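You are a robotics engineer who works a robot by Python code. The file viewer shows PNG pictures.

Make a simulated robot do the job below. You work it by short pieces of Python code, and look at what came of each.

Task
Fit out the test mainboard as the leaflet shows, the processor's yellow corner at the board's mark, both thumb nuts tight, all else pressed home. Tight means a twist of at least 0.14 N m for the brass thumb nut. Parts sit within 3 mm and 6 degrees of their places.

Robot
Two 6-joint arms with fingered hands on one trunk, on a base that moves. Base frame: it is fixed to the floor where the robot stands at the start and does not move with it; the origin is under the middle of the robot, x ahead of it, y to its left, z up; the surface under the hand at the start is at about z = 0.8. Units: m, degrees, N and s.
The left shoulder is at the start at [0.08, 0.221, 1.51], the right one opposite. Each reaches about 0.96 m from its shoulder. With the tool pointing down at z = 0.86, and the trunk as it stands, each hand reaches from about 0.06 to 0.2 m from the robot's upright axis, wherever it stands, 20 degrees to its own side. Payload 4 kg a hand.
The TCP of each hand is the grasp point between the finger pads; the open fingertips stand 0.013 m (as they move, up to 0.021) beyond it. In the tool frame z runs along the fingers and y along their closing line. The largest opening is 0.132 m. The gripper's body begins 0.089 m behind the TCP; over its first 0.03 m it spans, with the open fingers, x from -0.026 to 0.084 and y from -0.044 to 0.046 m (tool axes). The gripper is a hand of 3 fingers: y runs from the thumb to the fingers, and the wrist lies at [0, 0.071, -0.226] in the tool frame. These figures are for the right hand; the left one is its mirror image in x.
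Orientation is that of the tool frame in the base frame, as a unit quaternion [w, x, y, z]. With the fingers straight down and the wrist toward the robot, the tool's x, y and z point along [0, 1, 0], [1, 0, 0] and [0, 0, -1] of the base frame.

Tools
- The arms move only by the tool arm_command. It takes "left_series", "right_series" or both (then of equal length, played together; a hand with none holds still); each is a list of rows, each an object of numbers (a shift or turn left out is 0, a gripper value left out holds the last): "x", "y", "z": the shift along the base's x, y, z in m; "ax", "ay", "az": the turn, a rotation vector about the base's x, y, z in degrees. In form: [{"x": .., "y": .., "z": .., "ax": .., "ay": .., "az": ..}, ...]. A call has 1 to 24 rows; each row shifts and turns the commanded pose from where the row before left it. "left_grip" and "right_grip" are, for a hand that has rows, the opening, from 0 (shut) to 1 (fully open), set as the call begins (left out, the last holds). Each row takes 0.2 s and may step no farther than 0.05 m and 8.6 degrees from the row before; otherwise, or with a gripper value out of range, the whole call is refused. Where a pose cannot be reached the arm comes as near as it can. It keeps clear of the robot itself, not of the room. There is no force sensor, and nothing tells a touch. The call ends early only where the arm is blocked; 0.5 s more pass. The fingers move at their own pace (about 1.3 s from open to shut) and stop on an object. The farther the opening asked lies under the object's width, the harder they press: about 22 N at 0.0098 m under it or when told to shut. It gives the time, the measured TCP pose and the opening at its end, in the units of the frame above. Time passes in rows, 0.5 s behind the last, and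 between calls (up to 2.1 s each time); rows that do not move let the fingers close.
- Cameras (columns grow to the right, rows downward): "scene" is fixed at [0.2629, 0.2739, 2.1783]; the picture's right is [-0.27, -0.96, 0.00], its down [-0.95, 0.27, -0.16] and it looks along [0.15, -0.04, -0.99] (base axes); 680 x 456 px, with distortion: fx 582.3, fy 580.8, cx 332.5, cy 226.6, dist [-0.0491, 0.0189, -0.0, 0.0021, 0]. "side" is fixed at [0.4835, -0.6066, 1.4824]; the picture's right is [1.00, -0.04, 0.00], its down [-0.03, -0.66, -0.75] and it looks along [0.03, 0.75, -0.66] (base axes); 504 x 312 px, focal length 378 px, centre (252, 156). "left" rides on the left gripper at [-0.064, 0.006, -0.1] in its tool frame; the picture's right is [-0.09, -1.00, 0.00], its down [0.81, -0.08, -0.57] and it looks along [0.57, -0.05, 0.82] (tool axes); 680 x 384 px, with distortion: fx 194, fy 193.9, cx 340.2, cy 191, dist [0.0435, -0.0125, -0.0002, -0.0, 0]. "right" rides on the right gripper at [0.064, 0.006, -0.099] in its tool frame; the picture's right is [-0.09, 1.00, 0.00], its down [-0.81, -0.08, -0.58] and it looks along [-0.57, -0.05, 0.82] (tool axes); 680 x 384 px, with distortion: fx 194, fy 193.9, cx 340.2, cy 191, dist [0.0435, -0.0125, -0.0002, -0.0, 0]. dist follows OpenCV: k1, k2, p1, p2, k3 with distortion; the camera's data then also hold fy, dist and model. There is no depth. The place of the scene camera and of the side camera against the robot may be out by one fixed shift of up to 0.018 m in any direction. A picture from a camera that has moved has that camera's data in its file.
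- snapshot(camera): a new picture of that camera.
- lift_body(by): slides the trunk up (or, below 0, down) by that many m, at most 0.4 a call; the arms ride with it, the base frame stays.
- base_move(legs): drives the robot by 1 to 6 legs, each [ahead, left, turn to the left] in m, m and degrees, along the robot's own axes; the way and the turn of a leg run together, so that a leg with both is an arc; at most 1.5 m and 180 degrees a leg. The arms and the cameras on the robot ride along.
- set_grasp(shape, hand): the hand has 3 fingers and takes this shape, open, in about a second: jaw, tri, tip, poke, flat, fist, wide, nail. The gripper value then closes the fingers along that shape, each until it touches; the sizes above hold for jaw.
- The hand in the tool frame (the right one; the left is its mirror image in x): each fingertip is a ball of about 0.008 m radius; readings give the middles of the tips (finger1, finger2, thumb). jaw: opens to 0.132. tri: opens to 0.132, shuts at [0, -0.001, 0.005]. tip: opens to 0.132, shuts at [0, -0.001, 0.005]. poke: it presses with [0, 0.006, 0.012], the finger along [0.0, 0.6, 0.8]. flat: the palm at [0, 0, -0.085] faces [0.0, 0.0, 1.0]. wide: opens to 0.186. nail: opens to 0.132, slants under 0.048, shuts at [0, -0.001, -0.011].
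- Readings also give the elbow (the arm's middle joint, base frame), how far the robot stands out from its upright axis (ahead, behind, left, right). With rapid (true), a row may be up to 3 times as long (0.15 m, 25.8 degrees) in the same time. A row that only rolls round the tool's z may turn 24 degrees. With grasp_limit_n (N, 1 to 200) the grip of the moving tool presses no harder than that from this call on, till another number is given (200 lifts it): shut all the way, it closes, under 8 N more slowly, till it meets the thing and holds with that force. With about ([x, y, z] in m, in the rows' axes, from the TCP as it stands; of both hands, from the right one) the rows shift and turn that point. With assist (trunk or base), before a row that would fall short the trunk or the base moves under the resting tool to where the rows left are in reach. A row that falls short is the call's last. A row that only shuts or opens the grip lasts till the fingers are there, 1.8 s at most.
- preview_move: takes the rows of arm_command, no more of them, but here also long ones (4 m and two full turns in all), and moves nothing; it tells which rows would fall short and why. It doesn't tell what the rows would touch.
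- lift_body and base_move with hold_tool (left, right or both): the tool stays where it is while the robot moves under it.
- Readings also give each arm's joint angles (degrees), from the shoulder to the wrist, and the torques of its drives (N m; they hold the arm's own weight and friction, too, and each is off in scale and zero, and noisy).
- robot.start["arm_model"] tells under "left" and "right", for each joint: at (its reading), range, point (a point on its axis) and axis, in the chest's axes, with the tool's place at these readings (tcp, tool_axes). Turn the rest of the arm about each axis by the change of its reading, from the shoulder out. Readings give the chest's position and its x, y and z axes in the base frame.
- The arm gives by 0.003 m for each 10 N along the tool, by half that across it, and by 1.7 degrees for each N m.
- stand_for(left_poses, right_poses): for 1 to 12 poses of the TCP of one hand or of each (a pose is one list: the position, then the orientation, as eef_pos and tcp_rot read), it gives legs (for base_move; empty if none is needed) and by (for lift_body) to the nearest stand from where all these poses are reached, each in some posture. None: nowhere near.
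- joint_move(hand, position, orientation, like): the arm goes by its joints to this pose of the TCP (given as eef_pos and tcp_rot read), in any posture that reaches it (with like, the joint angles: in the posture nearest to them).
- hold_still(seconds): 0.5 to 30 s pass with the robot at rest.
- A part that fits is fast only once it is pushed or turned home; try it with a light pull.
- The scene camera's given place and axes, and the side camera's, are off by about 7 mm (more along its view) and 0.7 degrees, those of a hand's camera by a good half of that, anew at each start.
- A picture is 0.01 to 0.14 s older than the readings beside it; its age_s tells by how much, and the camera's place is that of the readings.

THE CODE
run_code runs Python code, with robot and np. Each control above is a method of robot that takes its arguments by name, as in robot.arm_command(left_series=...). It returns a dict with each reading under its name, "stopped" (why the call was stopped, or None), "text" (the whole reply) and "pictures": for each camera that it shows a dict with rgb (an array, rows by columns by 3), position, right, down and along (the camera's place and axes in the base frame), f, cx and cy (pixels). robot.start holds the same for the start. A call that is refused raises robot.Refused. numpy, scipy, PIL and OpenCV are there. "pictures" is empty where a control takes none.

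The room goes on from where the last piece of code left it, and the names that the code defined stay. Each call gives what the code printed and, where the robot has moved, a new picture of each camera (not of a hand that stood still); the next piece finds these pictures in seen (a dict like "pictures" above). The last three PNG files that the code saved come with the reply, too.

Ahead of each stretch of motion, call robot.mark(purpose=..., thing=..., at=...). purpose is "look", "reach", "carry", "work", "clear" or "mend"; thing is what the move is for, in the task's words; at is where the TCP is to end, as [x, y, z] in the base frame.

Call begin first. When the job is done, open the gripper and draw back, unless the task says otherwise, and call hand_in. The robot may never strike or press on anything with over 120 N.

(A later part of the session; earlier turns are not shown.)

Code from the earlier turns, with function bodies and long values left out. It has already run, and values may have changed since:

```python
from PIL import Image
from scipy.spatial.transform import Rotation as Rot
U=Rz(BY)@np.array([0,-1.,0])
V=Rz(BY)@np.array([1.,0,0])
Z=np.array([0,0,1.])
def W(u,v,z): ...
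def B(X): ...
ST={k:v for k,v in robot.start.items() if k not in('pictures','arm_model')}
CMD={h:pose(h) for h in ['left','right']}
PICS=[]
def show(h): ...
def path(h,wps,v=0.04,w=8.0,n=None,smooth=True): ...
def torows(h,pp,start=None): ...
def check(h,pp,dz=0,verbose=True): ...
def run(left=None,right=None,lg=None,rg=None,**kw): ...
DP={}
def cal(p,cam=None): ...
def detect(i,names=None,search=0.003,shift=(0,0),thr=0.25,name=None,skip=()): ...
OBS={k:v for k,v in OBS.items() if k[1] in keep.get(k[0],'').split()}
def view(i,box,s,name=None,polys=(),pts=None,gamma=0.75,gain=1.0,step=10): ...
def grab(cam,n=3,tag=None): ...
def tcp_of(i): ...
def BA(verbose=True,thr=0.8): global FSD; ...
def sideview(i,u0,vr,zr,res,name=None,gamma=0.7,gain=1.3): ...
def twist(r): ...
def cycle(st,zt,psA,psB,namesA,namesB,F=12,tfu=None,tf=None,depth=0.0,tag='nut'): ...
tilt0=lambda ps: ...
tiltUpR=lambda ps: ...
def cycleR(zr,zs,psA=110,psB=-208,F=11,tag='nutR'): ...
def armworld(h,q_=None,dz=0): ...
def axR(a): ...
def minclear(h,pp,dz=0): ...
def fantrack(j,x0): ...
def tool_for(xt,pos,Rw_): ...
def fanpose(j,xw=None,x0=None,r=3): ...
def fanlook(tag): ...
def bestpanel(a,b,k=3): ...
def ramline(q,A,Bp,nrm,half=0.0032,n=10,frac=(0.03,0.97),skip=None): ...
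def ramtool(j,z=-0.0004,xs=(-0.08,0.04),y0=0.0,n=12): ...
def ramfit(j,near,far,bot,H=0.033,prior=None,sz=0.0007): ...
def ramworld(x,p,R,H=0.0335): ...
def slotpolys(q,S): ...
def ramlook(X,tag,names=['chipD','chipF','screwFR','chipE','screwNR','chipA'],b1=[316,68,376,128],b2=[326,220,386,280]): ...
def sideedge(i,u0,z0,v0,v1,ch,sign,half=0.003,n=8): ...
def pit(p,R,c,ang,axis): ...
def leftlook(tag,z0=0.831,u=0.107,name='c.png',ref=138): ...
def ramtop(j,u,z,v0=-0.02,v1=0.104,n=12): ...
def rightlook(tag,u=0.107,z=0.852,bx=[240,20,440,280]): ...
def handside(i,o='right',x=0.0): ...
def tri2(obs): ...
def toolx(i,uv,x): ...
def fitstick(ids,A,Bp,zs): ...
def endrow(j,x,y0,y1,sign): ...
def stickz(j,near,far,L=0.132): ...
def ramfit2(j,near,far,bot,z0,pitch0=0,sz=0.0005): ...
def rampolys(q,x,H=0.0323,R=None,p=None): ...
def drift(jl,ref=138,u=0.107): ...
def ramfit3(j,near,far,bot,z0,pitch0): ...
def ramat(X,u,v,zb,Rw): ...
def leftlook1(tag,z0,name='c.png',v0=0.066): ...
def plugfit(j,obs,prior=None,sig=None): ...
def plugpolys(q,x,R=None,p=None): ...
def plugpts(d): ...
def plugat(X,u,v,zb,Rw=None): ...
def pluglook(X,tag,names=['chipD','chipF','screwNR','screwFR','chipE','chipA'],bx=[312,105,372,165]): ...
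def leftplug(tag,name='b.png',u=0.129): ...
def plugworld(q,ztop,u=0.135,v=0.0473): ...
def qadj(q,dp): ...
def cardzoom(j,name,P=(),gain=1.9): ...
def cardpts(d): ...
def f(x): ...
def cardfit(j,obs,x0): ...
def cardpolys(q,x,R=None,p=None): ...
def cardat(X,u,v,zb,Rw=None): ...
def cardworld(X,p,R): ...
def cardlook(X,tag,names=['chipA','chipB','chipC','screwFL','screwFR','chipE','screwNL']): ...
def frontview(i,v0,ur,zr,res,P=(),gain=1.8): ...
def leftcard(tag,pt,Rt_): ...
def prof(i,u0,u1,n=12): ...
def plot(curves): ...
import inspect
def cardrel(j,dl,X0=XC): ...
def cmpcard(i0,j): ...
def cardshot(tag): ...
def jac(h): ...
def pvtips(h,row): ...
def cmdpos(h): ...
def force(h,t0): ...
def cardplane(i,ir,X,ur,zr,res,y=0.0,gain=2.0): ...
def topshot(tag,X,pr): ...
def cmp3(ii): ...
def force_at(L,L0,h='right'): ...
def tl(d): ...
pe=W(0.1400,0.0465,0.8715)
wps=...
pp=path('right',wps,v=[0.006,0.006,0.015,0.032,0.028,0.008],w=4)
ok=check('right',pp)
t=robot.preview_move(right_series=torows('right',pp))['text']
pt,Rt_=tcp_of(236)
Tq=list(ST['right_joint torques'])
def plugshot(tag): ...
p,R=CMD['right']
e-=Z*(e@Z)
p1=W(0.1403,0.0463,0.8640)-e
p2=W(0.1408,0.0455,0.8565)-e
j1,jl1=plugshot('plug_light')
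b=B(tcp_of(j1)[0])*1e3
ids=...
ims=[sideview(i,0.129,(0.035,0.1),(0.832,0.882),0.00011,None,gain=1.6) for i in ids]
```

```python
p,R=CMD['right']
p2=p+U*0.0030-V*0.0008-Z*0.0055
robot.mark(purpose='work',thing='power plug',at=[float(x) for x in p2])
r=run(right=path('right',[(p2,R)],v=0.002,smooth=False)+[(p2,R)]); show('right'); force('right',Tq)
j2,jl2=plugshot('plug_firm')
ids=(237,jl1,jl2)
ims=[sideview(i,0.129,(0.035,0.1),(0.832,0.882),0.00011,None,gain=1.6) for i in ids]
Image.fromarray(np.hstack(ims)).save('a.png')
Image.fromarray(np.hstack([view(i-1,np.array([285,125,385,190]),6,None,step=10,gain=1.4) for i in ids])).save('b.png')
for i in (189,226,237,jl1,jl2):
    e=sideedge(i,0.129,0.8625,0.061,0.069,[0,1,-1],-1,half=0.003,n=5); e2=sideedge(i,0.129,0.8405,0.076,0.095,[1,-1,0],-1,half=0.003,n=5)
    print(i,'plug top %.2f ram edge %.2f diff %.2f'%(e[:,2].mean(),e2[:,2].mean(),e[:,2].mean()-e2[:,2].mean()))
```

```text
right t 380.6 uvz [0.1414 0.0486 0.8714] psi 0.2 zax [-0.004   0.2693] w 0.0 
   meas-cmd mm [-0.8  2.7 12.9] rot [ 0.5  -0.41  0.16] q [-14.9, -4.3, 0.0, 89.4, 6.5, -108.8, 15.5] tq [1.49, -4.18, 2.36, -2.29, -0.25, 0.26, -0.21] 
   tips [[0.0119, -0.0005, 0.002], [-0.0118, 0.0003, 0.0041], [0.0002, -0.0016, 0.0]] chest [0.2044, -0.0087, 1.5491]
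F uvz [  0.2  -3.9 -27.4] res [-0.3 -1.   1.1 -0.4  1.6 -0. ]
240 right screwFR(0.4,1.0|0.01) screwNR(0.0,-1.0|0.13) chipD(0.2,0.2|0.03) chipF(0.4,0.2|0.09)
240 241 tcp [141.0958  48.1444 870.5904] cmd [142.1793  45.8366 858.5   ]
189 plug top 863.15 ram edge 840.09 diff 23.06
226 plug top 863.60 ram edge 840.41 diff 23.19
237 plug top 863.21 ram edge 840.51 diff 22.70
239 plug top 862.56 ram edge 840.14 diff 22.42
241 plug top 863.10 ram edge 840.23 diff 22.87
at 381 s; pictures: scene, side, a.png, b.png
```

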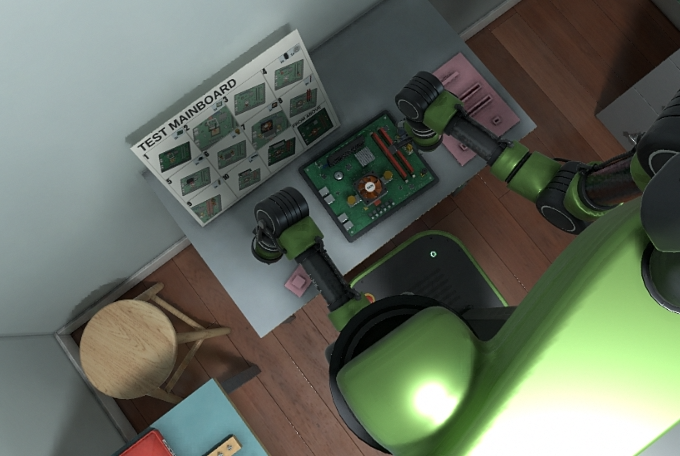

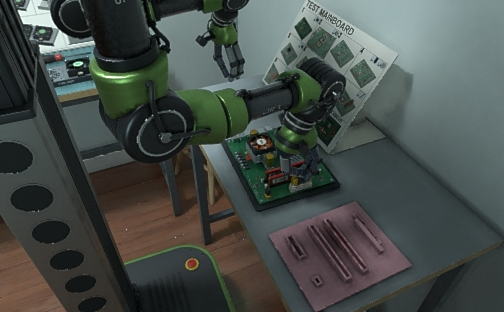

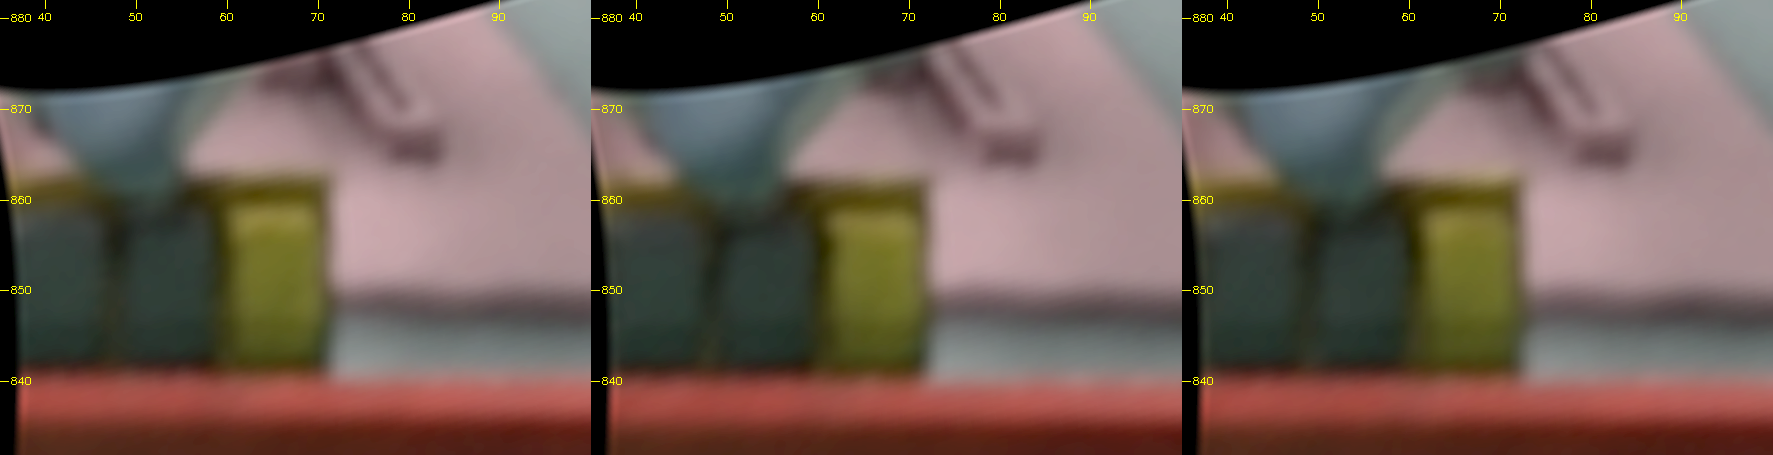

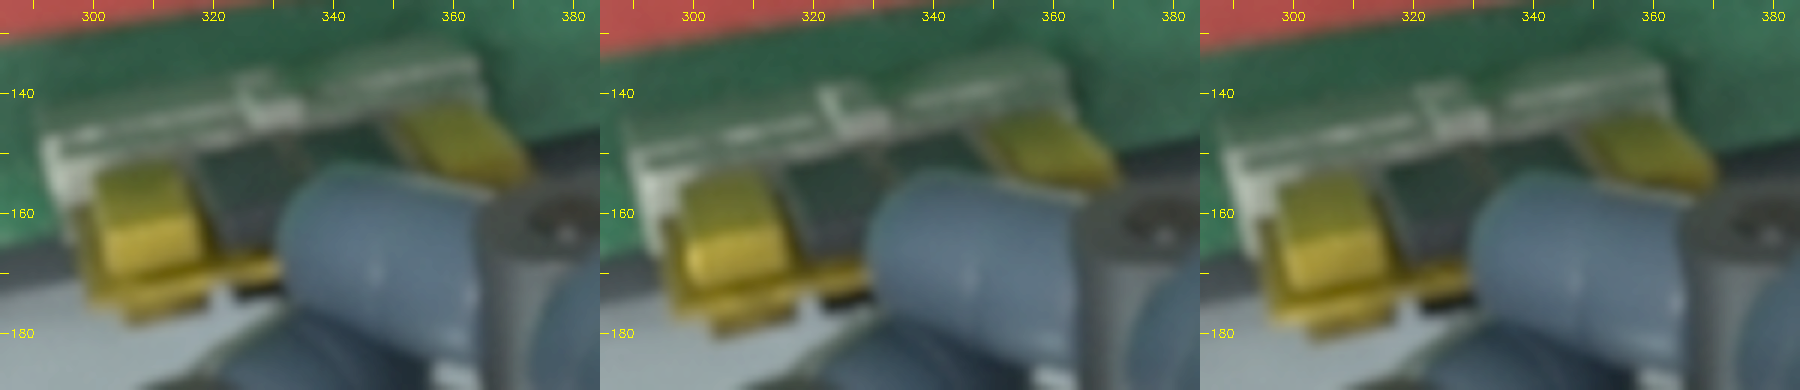

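```python
res={}
for nm,u in (('B',0.0862),('A',0.1075)):
    a=ramtop(236,u,0.850,-0.015,0.10,n=8)
    b=ramtop(225,u,0.850,0.012 if nm=='B' else -0.003,0.085,n=8)
    ka=np.polyfit(a[:,1],a[:,0],1); kb=np.polyfit(b[:,1],b[:,0],1)
    ca=B(np.array(cal(236)['position']))*1e3; cb=B(np.array(cal(225)['position']))*1e3
    for v in (-22,43,108):
        ua,ub=np.polyval(ka,v),np.polyval(kb,v); sa=(ua-ca[0])/(ca[2]-850); sb=(ub-cb[0])/(cb[2]-850)
        dz=(ub-ua)/(sb-sa); print(nm,'v',v,'u %.2f top %.2f'%(ua-sa*dz,850+dz))
```

```text
236 v [-15.   1.  18.  34.  51.  67.  84. 100.] 
  u [85.78 85.86 85.93 85.95 86.03 86.06 86.11 86.18] 
  w [6.3 6.4 6.5 6.6 6.7 6.7 6.6 6.5]
225 v [12. 22. 33. 43. 54. 64. 75. 85.] 
  u [86.35 86.02 86.03 86.04 86.06 86.07 86.14 86.16] 
  w [7.1 7.2 7.1 7.2 7.2 7.1 7.1 7.1]
B v -22 u 85.75 top 850.36
B v 43 u 85.98 top 850.12
B v 108 u 86.21 top 849.87
236 v [-15.   1.  18.  34.  51.  67.  84. 100.] 
  u [106.84 106.86 106.89 107.   107.05 107.08 107.15 107.24] 
  w [6.5 6.5 6.5 6.6 6.7 6.6 6.6 6.7]
225 v [-3. 10. 22. 35. 47. 60. 72. 85.] 
  u [106.96 106.99 107.08 107.21 107.34 107.41 107.4  107.26] 
  w [7.3 7.2 7.1 7.1 7.2 7.3 7.2 7.2]
A v -22 u 106.76 top 850.10
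A v 43 u 106.96 top 850.20
A v 108 u 107.17 top 850.30
at 381 s; pictures: none, as the robot has not moved
```

```python
p,R=CMD['right']
def tl(d): return Rot.from_rotvec(np.radians(d)*U).as_matrix()@R
pa=W(0.1400,0.0470,0.8720); pb=W(0.142,0.045,0.890); pe=W(0.215,0.005,0.965)
pp1=path('right',[(pa,R),(pb,tl(1))],v=[0.006,0.012],smooth=False)
old=CMD['right']; CMD['right']=pp1[-1]
pp2=path('right',[(pe,tl(16))],v=0.025,w=5); CMD['right']=old
ok=check('right',pp1+pp2); t=robot.preview_move(right_series=torows('right',pp1+pp2))['text']; print(t[:200])
if ok and t.startswith('every row is in reach'):
    robot.mark(purpose='clear',thing='test mainboard',at=[float(x) for x in pe])
    r=run(right=pp1); r=run(right=pp2,rg=0.5); show('right')
    j=grab('right',n=6,tag='final'); jl=grab('left',n=8,tag='final_l'); js=grab('side',n=8,tag='final'); jc=grab('scene',n=8,tag='final')
    view(js,np.array([205,105,350,220]),9,'a.png',step=20,gain=1.4)
    view(jc,np.array([280,90,460,255]),7,'b.png',step=20,gain=1.4)
    view(jl,np.array([0,0,300,230]),5,'c.png',step=20,gain=1.4)
```

```text
right n 10 ok min [ -15.  -23.   88.    0. -112.    4.] max [  -4.   -4.  120.    7. -106.   16.] end [  -4.  -23.  120.    0. -106.    4.] e 0.0000
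every row is in reach
right fingertips at the last pose, as now bent (base frame): [[0.615, -0.068, 0.964], [0.624, -0.09, 0.963], [0.617, -0.08, 0.965]]
right t 383.7 uvz [0.2154 0.0068 0.9651] psi 0.5 zax [0.0053 0.5145] w 0.0653 
   meas-cmd mm [0.4 1.8 0.1] rot [-0.31  0.    0.17] q [-4.5, -23.4, 0.0, 120.8, 0.3, -106.4, 4.4] tq [1.49, -0.65, 2.39, 7.67, -0.14, -0.29, -0.15] 
   tips [[0.0117, 0.0408, 0.0047], [-0.0125, 0.041, 0.0051], [0.0004, -0.0421, 0.0046]] chest [0.2051, -0.0081, 1.549]
at 384 s; pictures: scene, right, side, a.png, b.png, c.png
```

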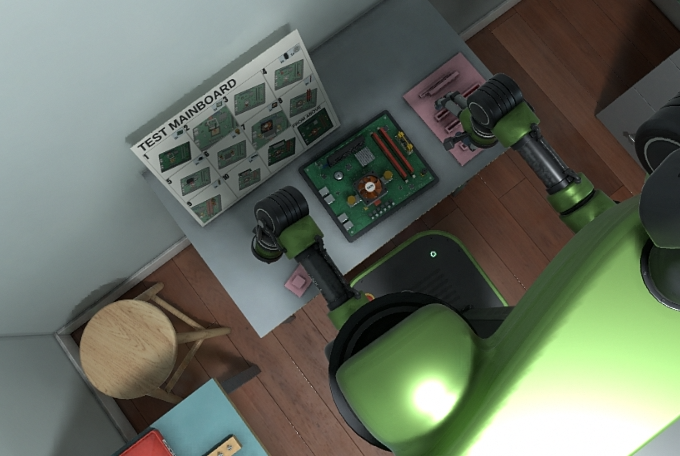

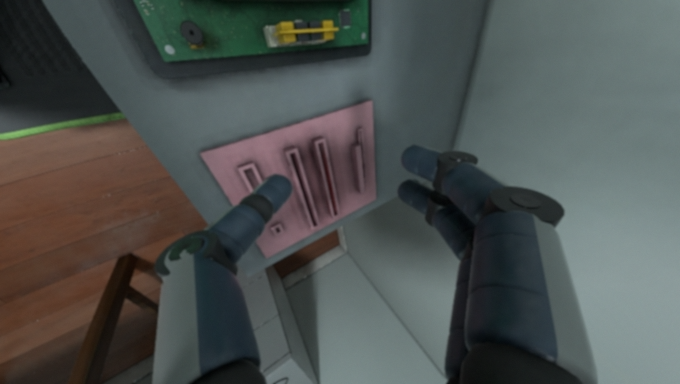

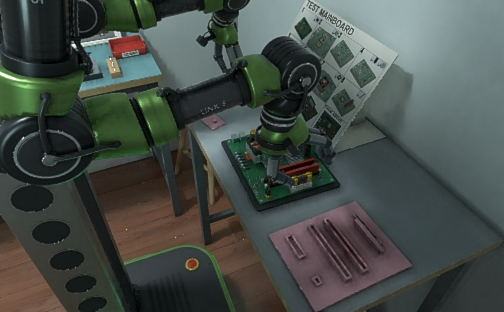

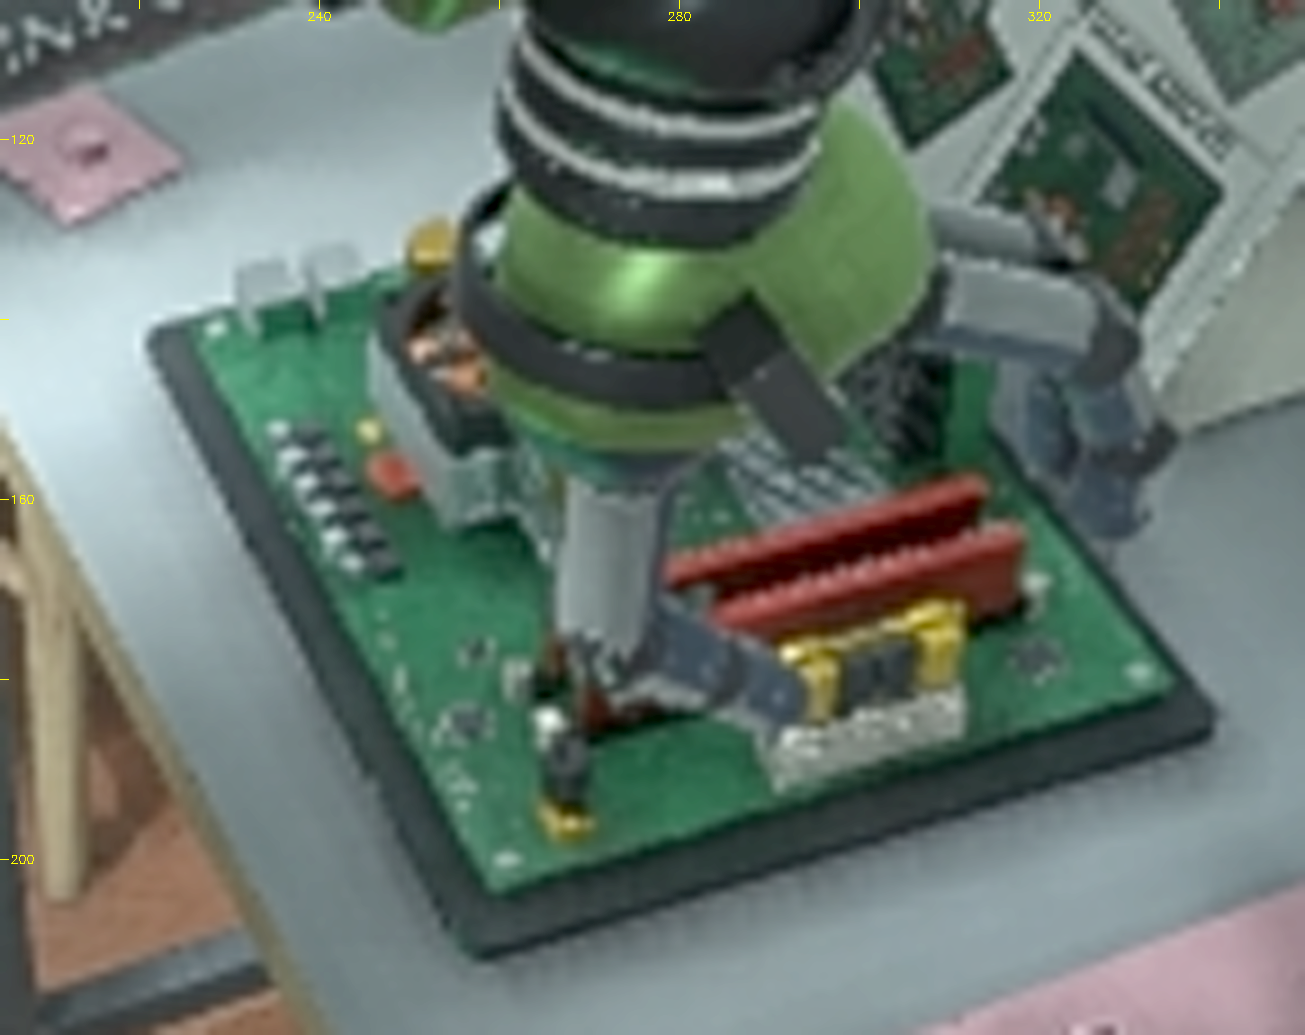

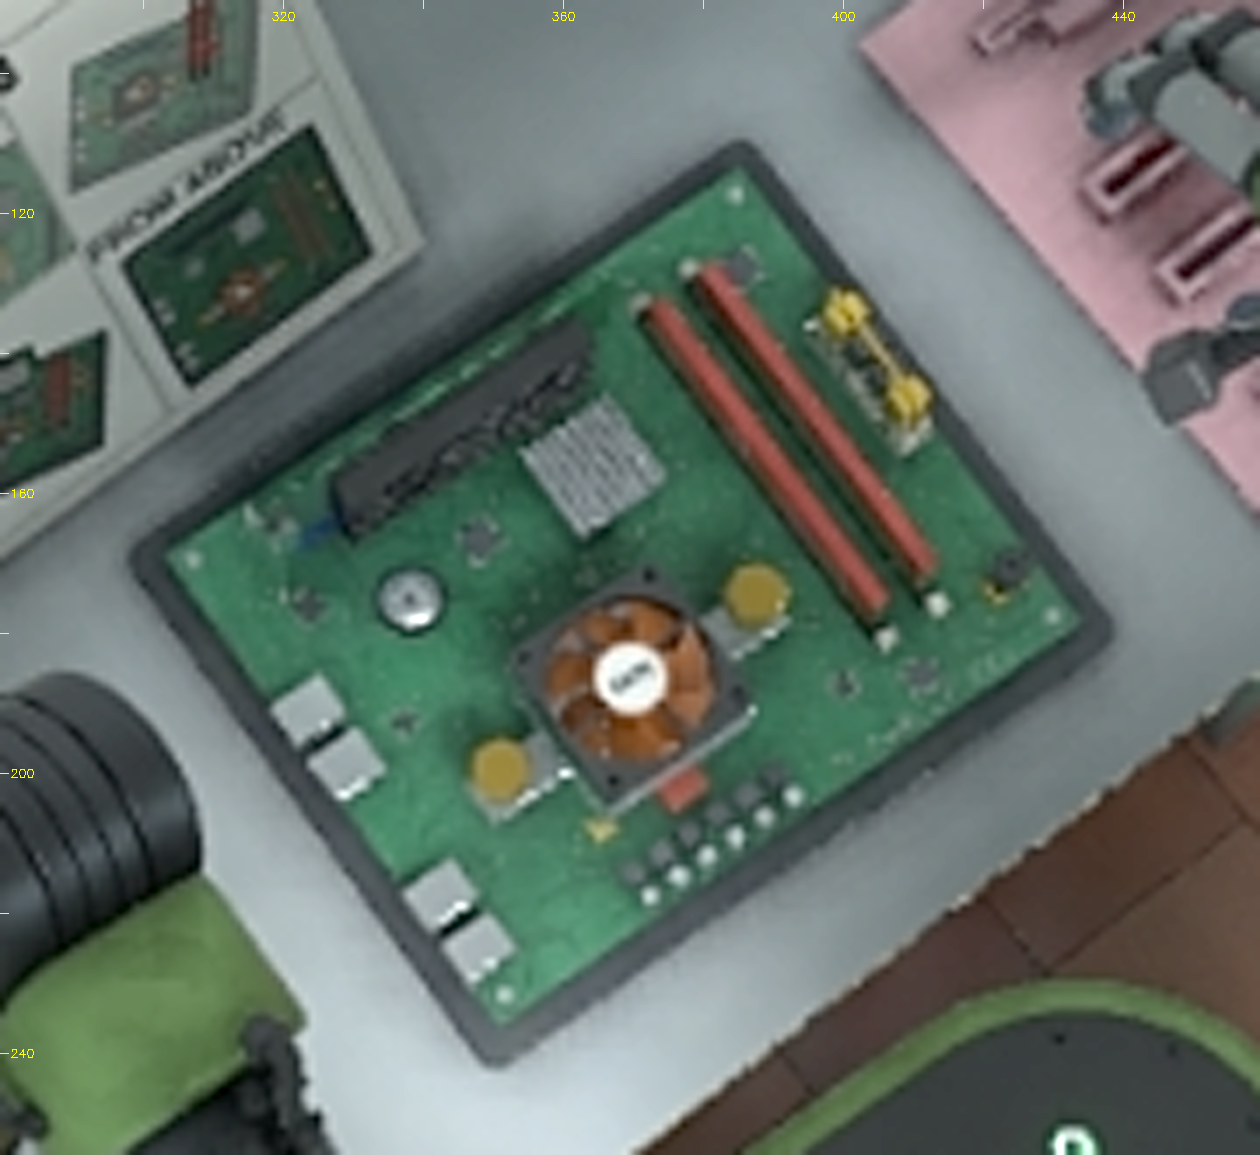

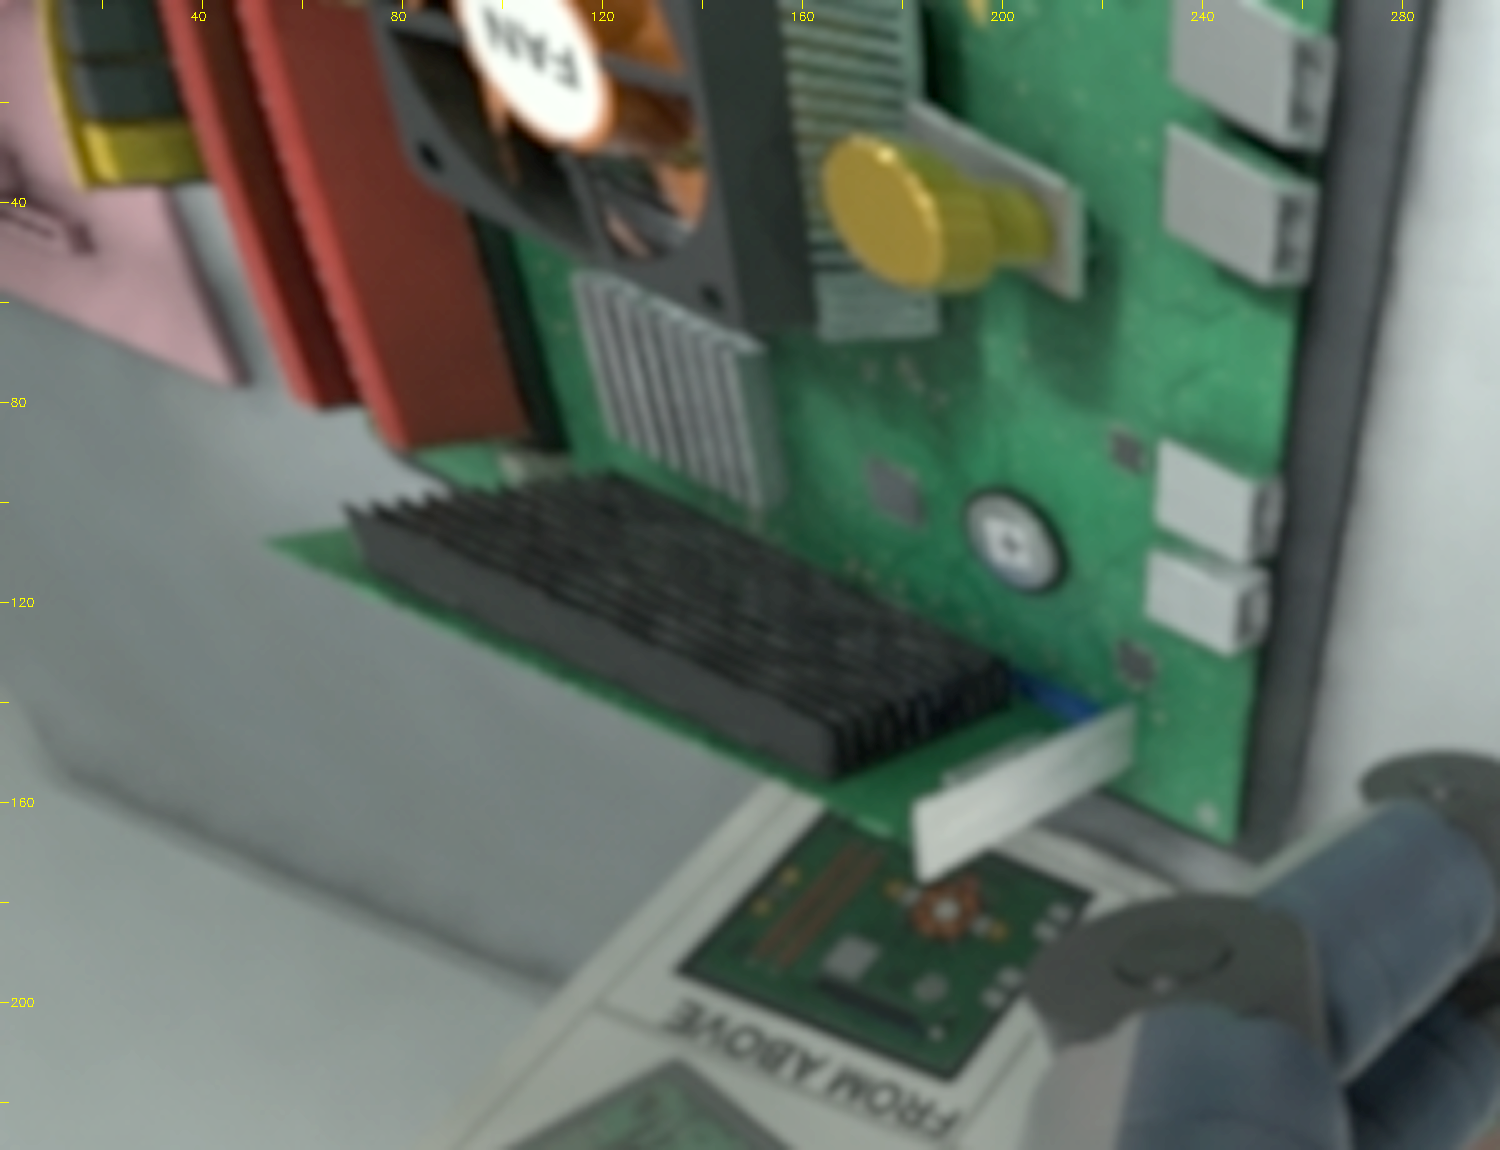

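```python
DP[jl]=DP[193].copy()
for k in ['position','right','down','along']: PICS[jl][k]=np.array(PICS[193][k]).copy()
Image.fromarray(np.hstack([view(i,np.array([140,100,235,190]),9,None,step=5,gain=1.8) for i in (234,jl)])).save('c.png')
T=detect(j,['screwFR','screwNR','chipD'],search=0.002,thr=0.3); BA(False)
view(j,np.array([150,0,390,90]),8,'a.png',step=20,gain=1.4,polys=plugworld(cal(j),0.859))
e=sideedge(jl,0.129,0.8625,0.061,0.069,[0,1,-1],-1,half=0.003,n=5); e2=sideedge(jl,0.129,0.8405,0.076,0.095,[1,-1,0],-1,half=0.003,n=5)
print('plug top - ram edge %.2f'%(e[:,2].mean()-e2[:,2].mean()))
```

```text
242 right screwFR(0.0,-0.1|0.00) screwNR(0.4,0.4|0.01)
plug top - ram edge 23.29
at 384 s; pictures: c.png, a.png
```

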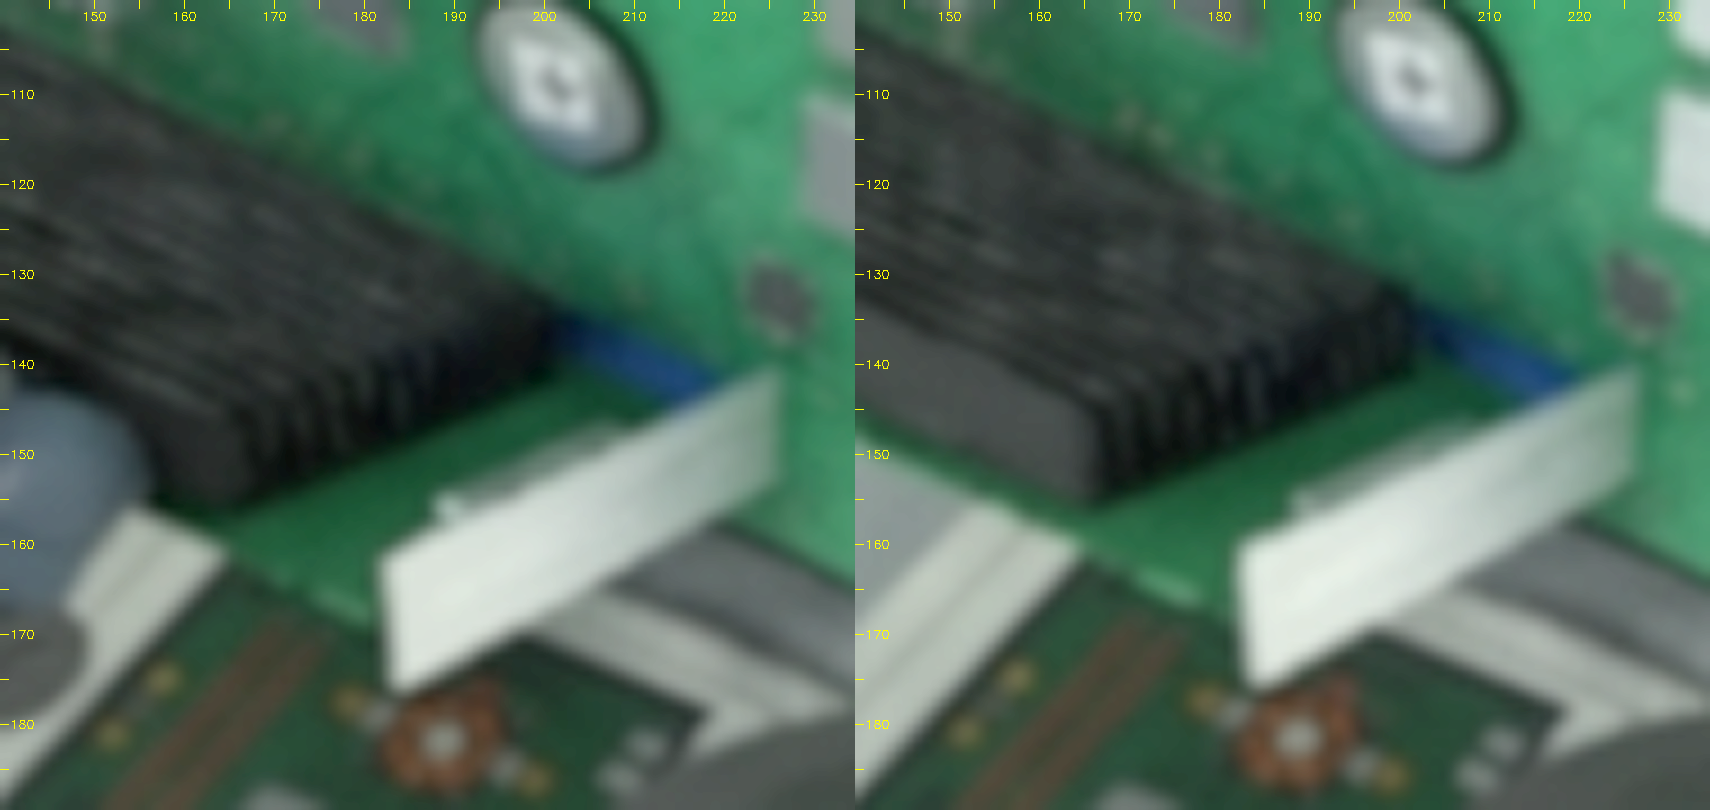

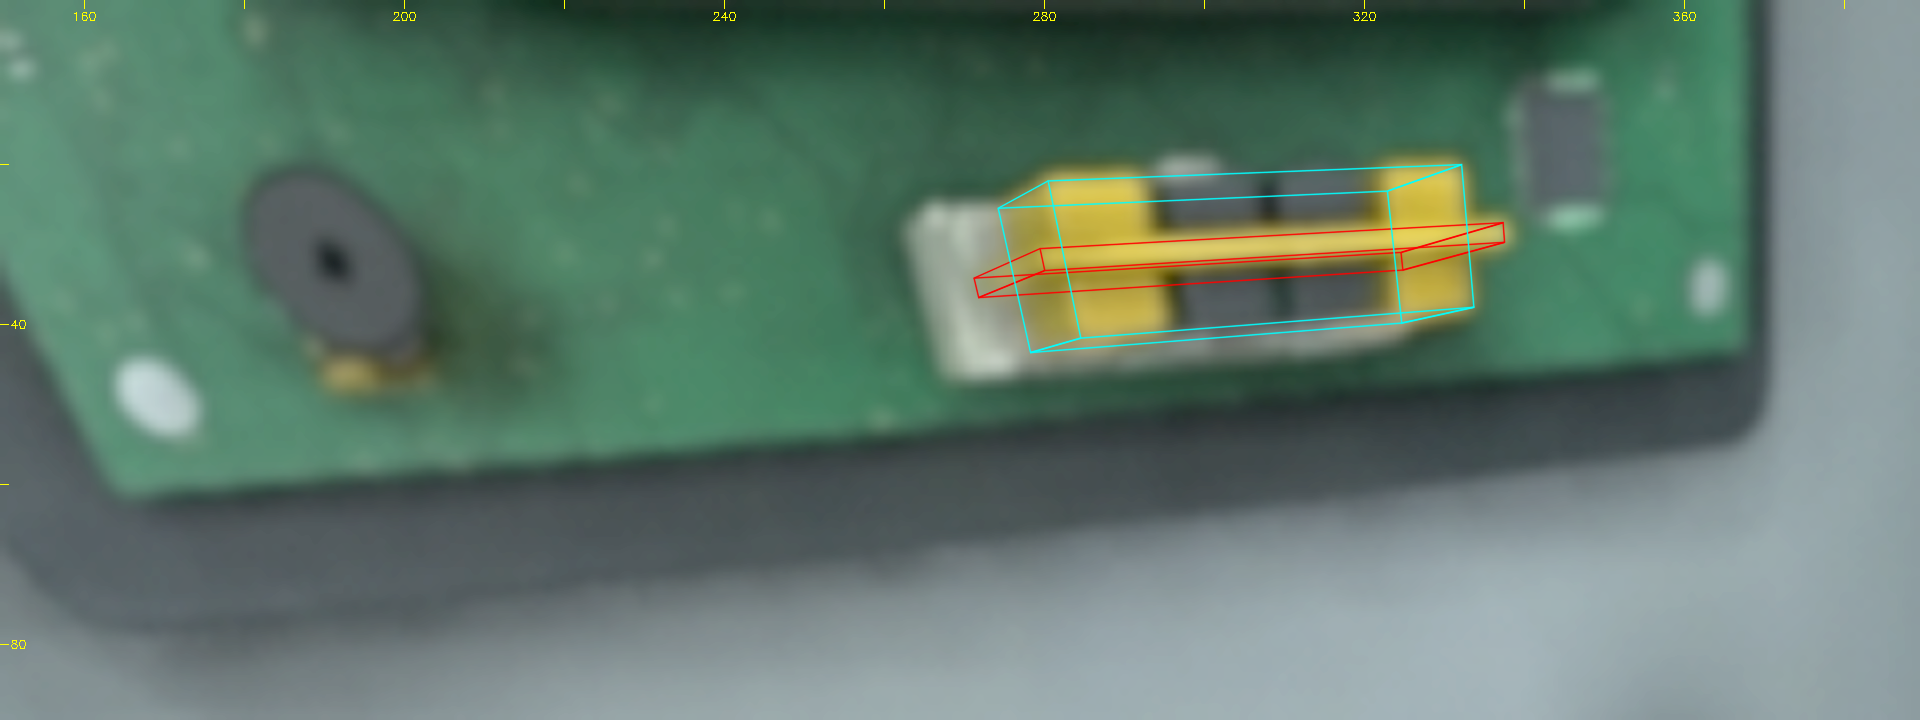

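Request:
hand_in()

```text
Handed in.
```

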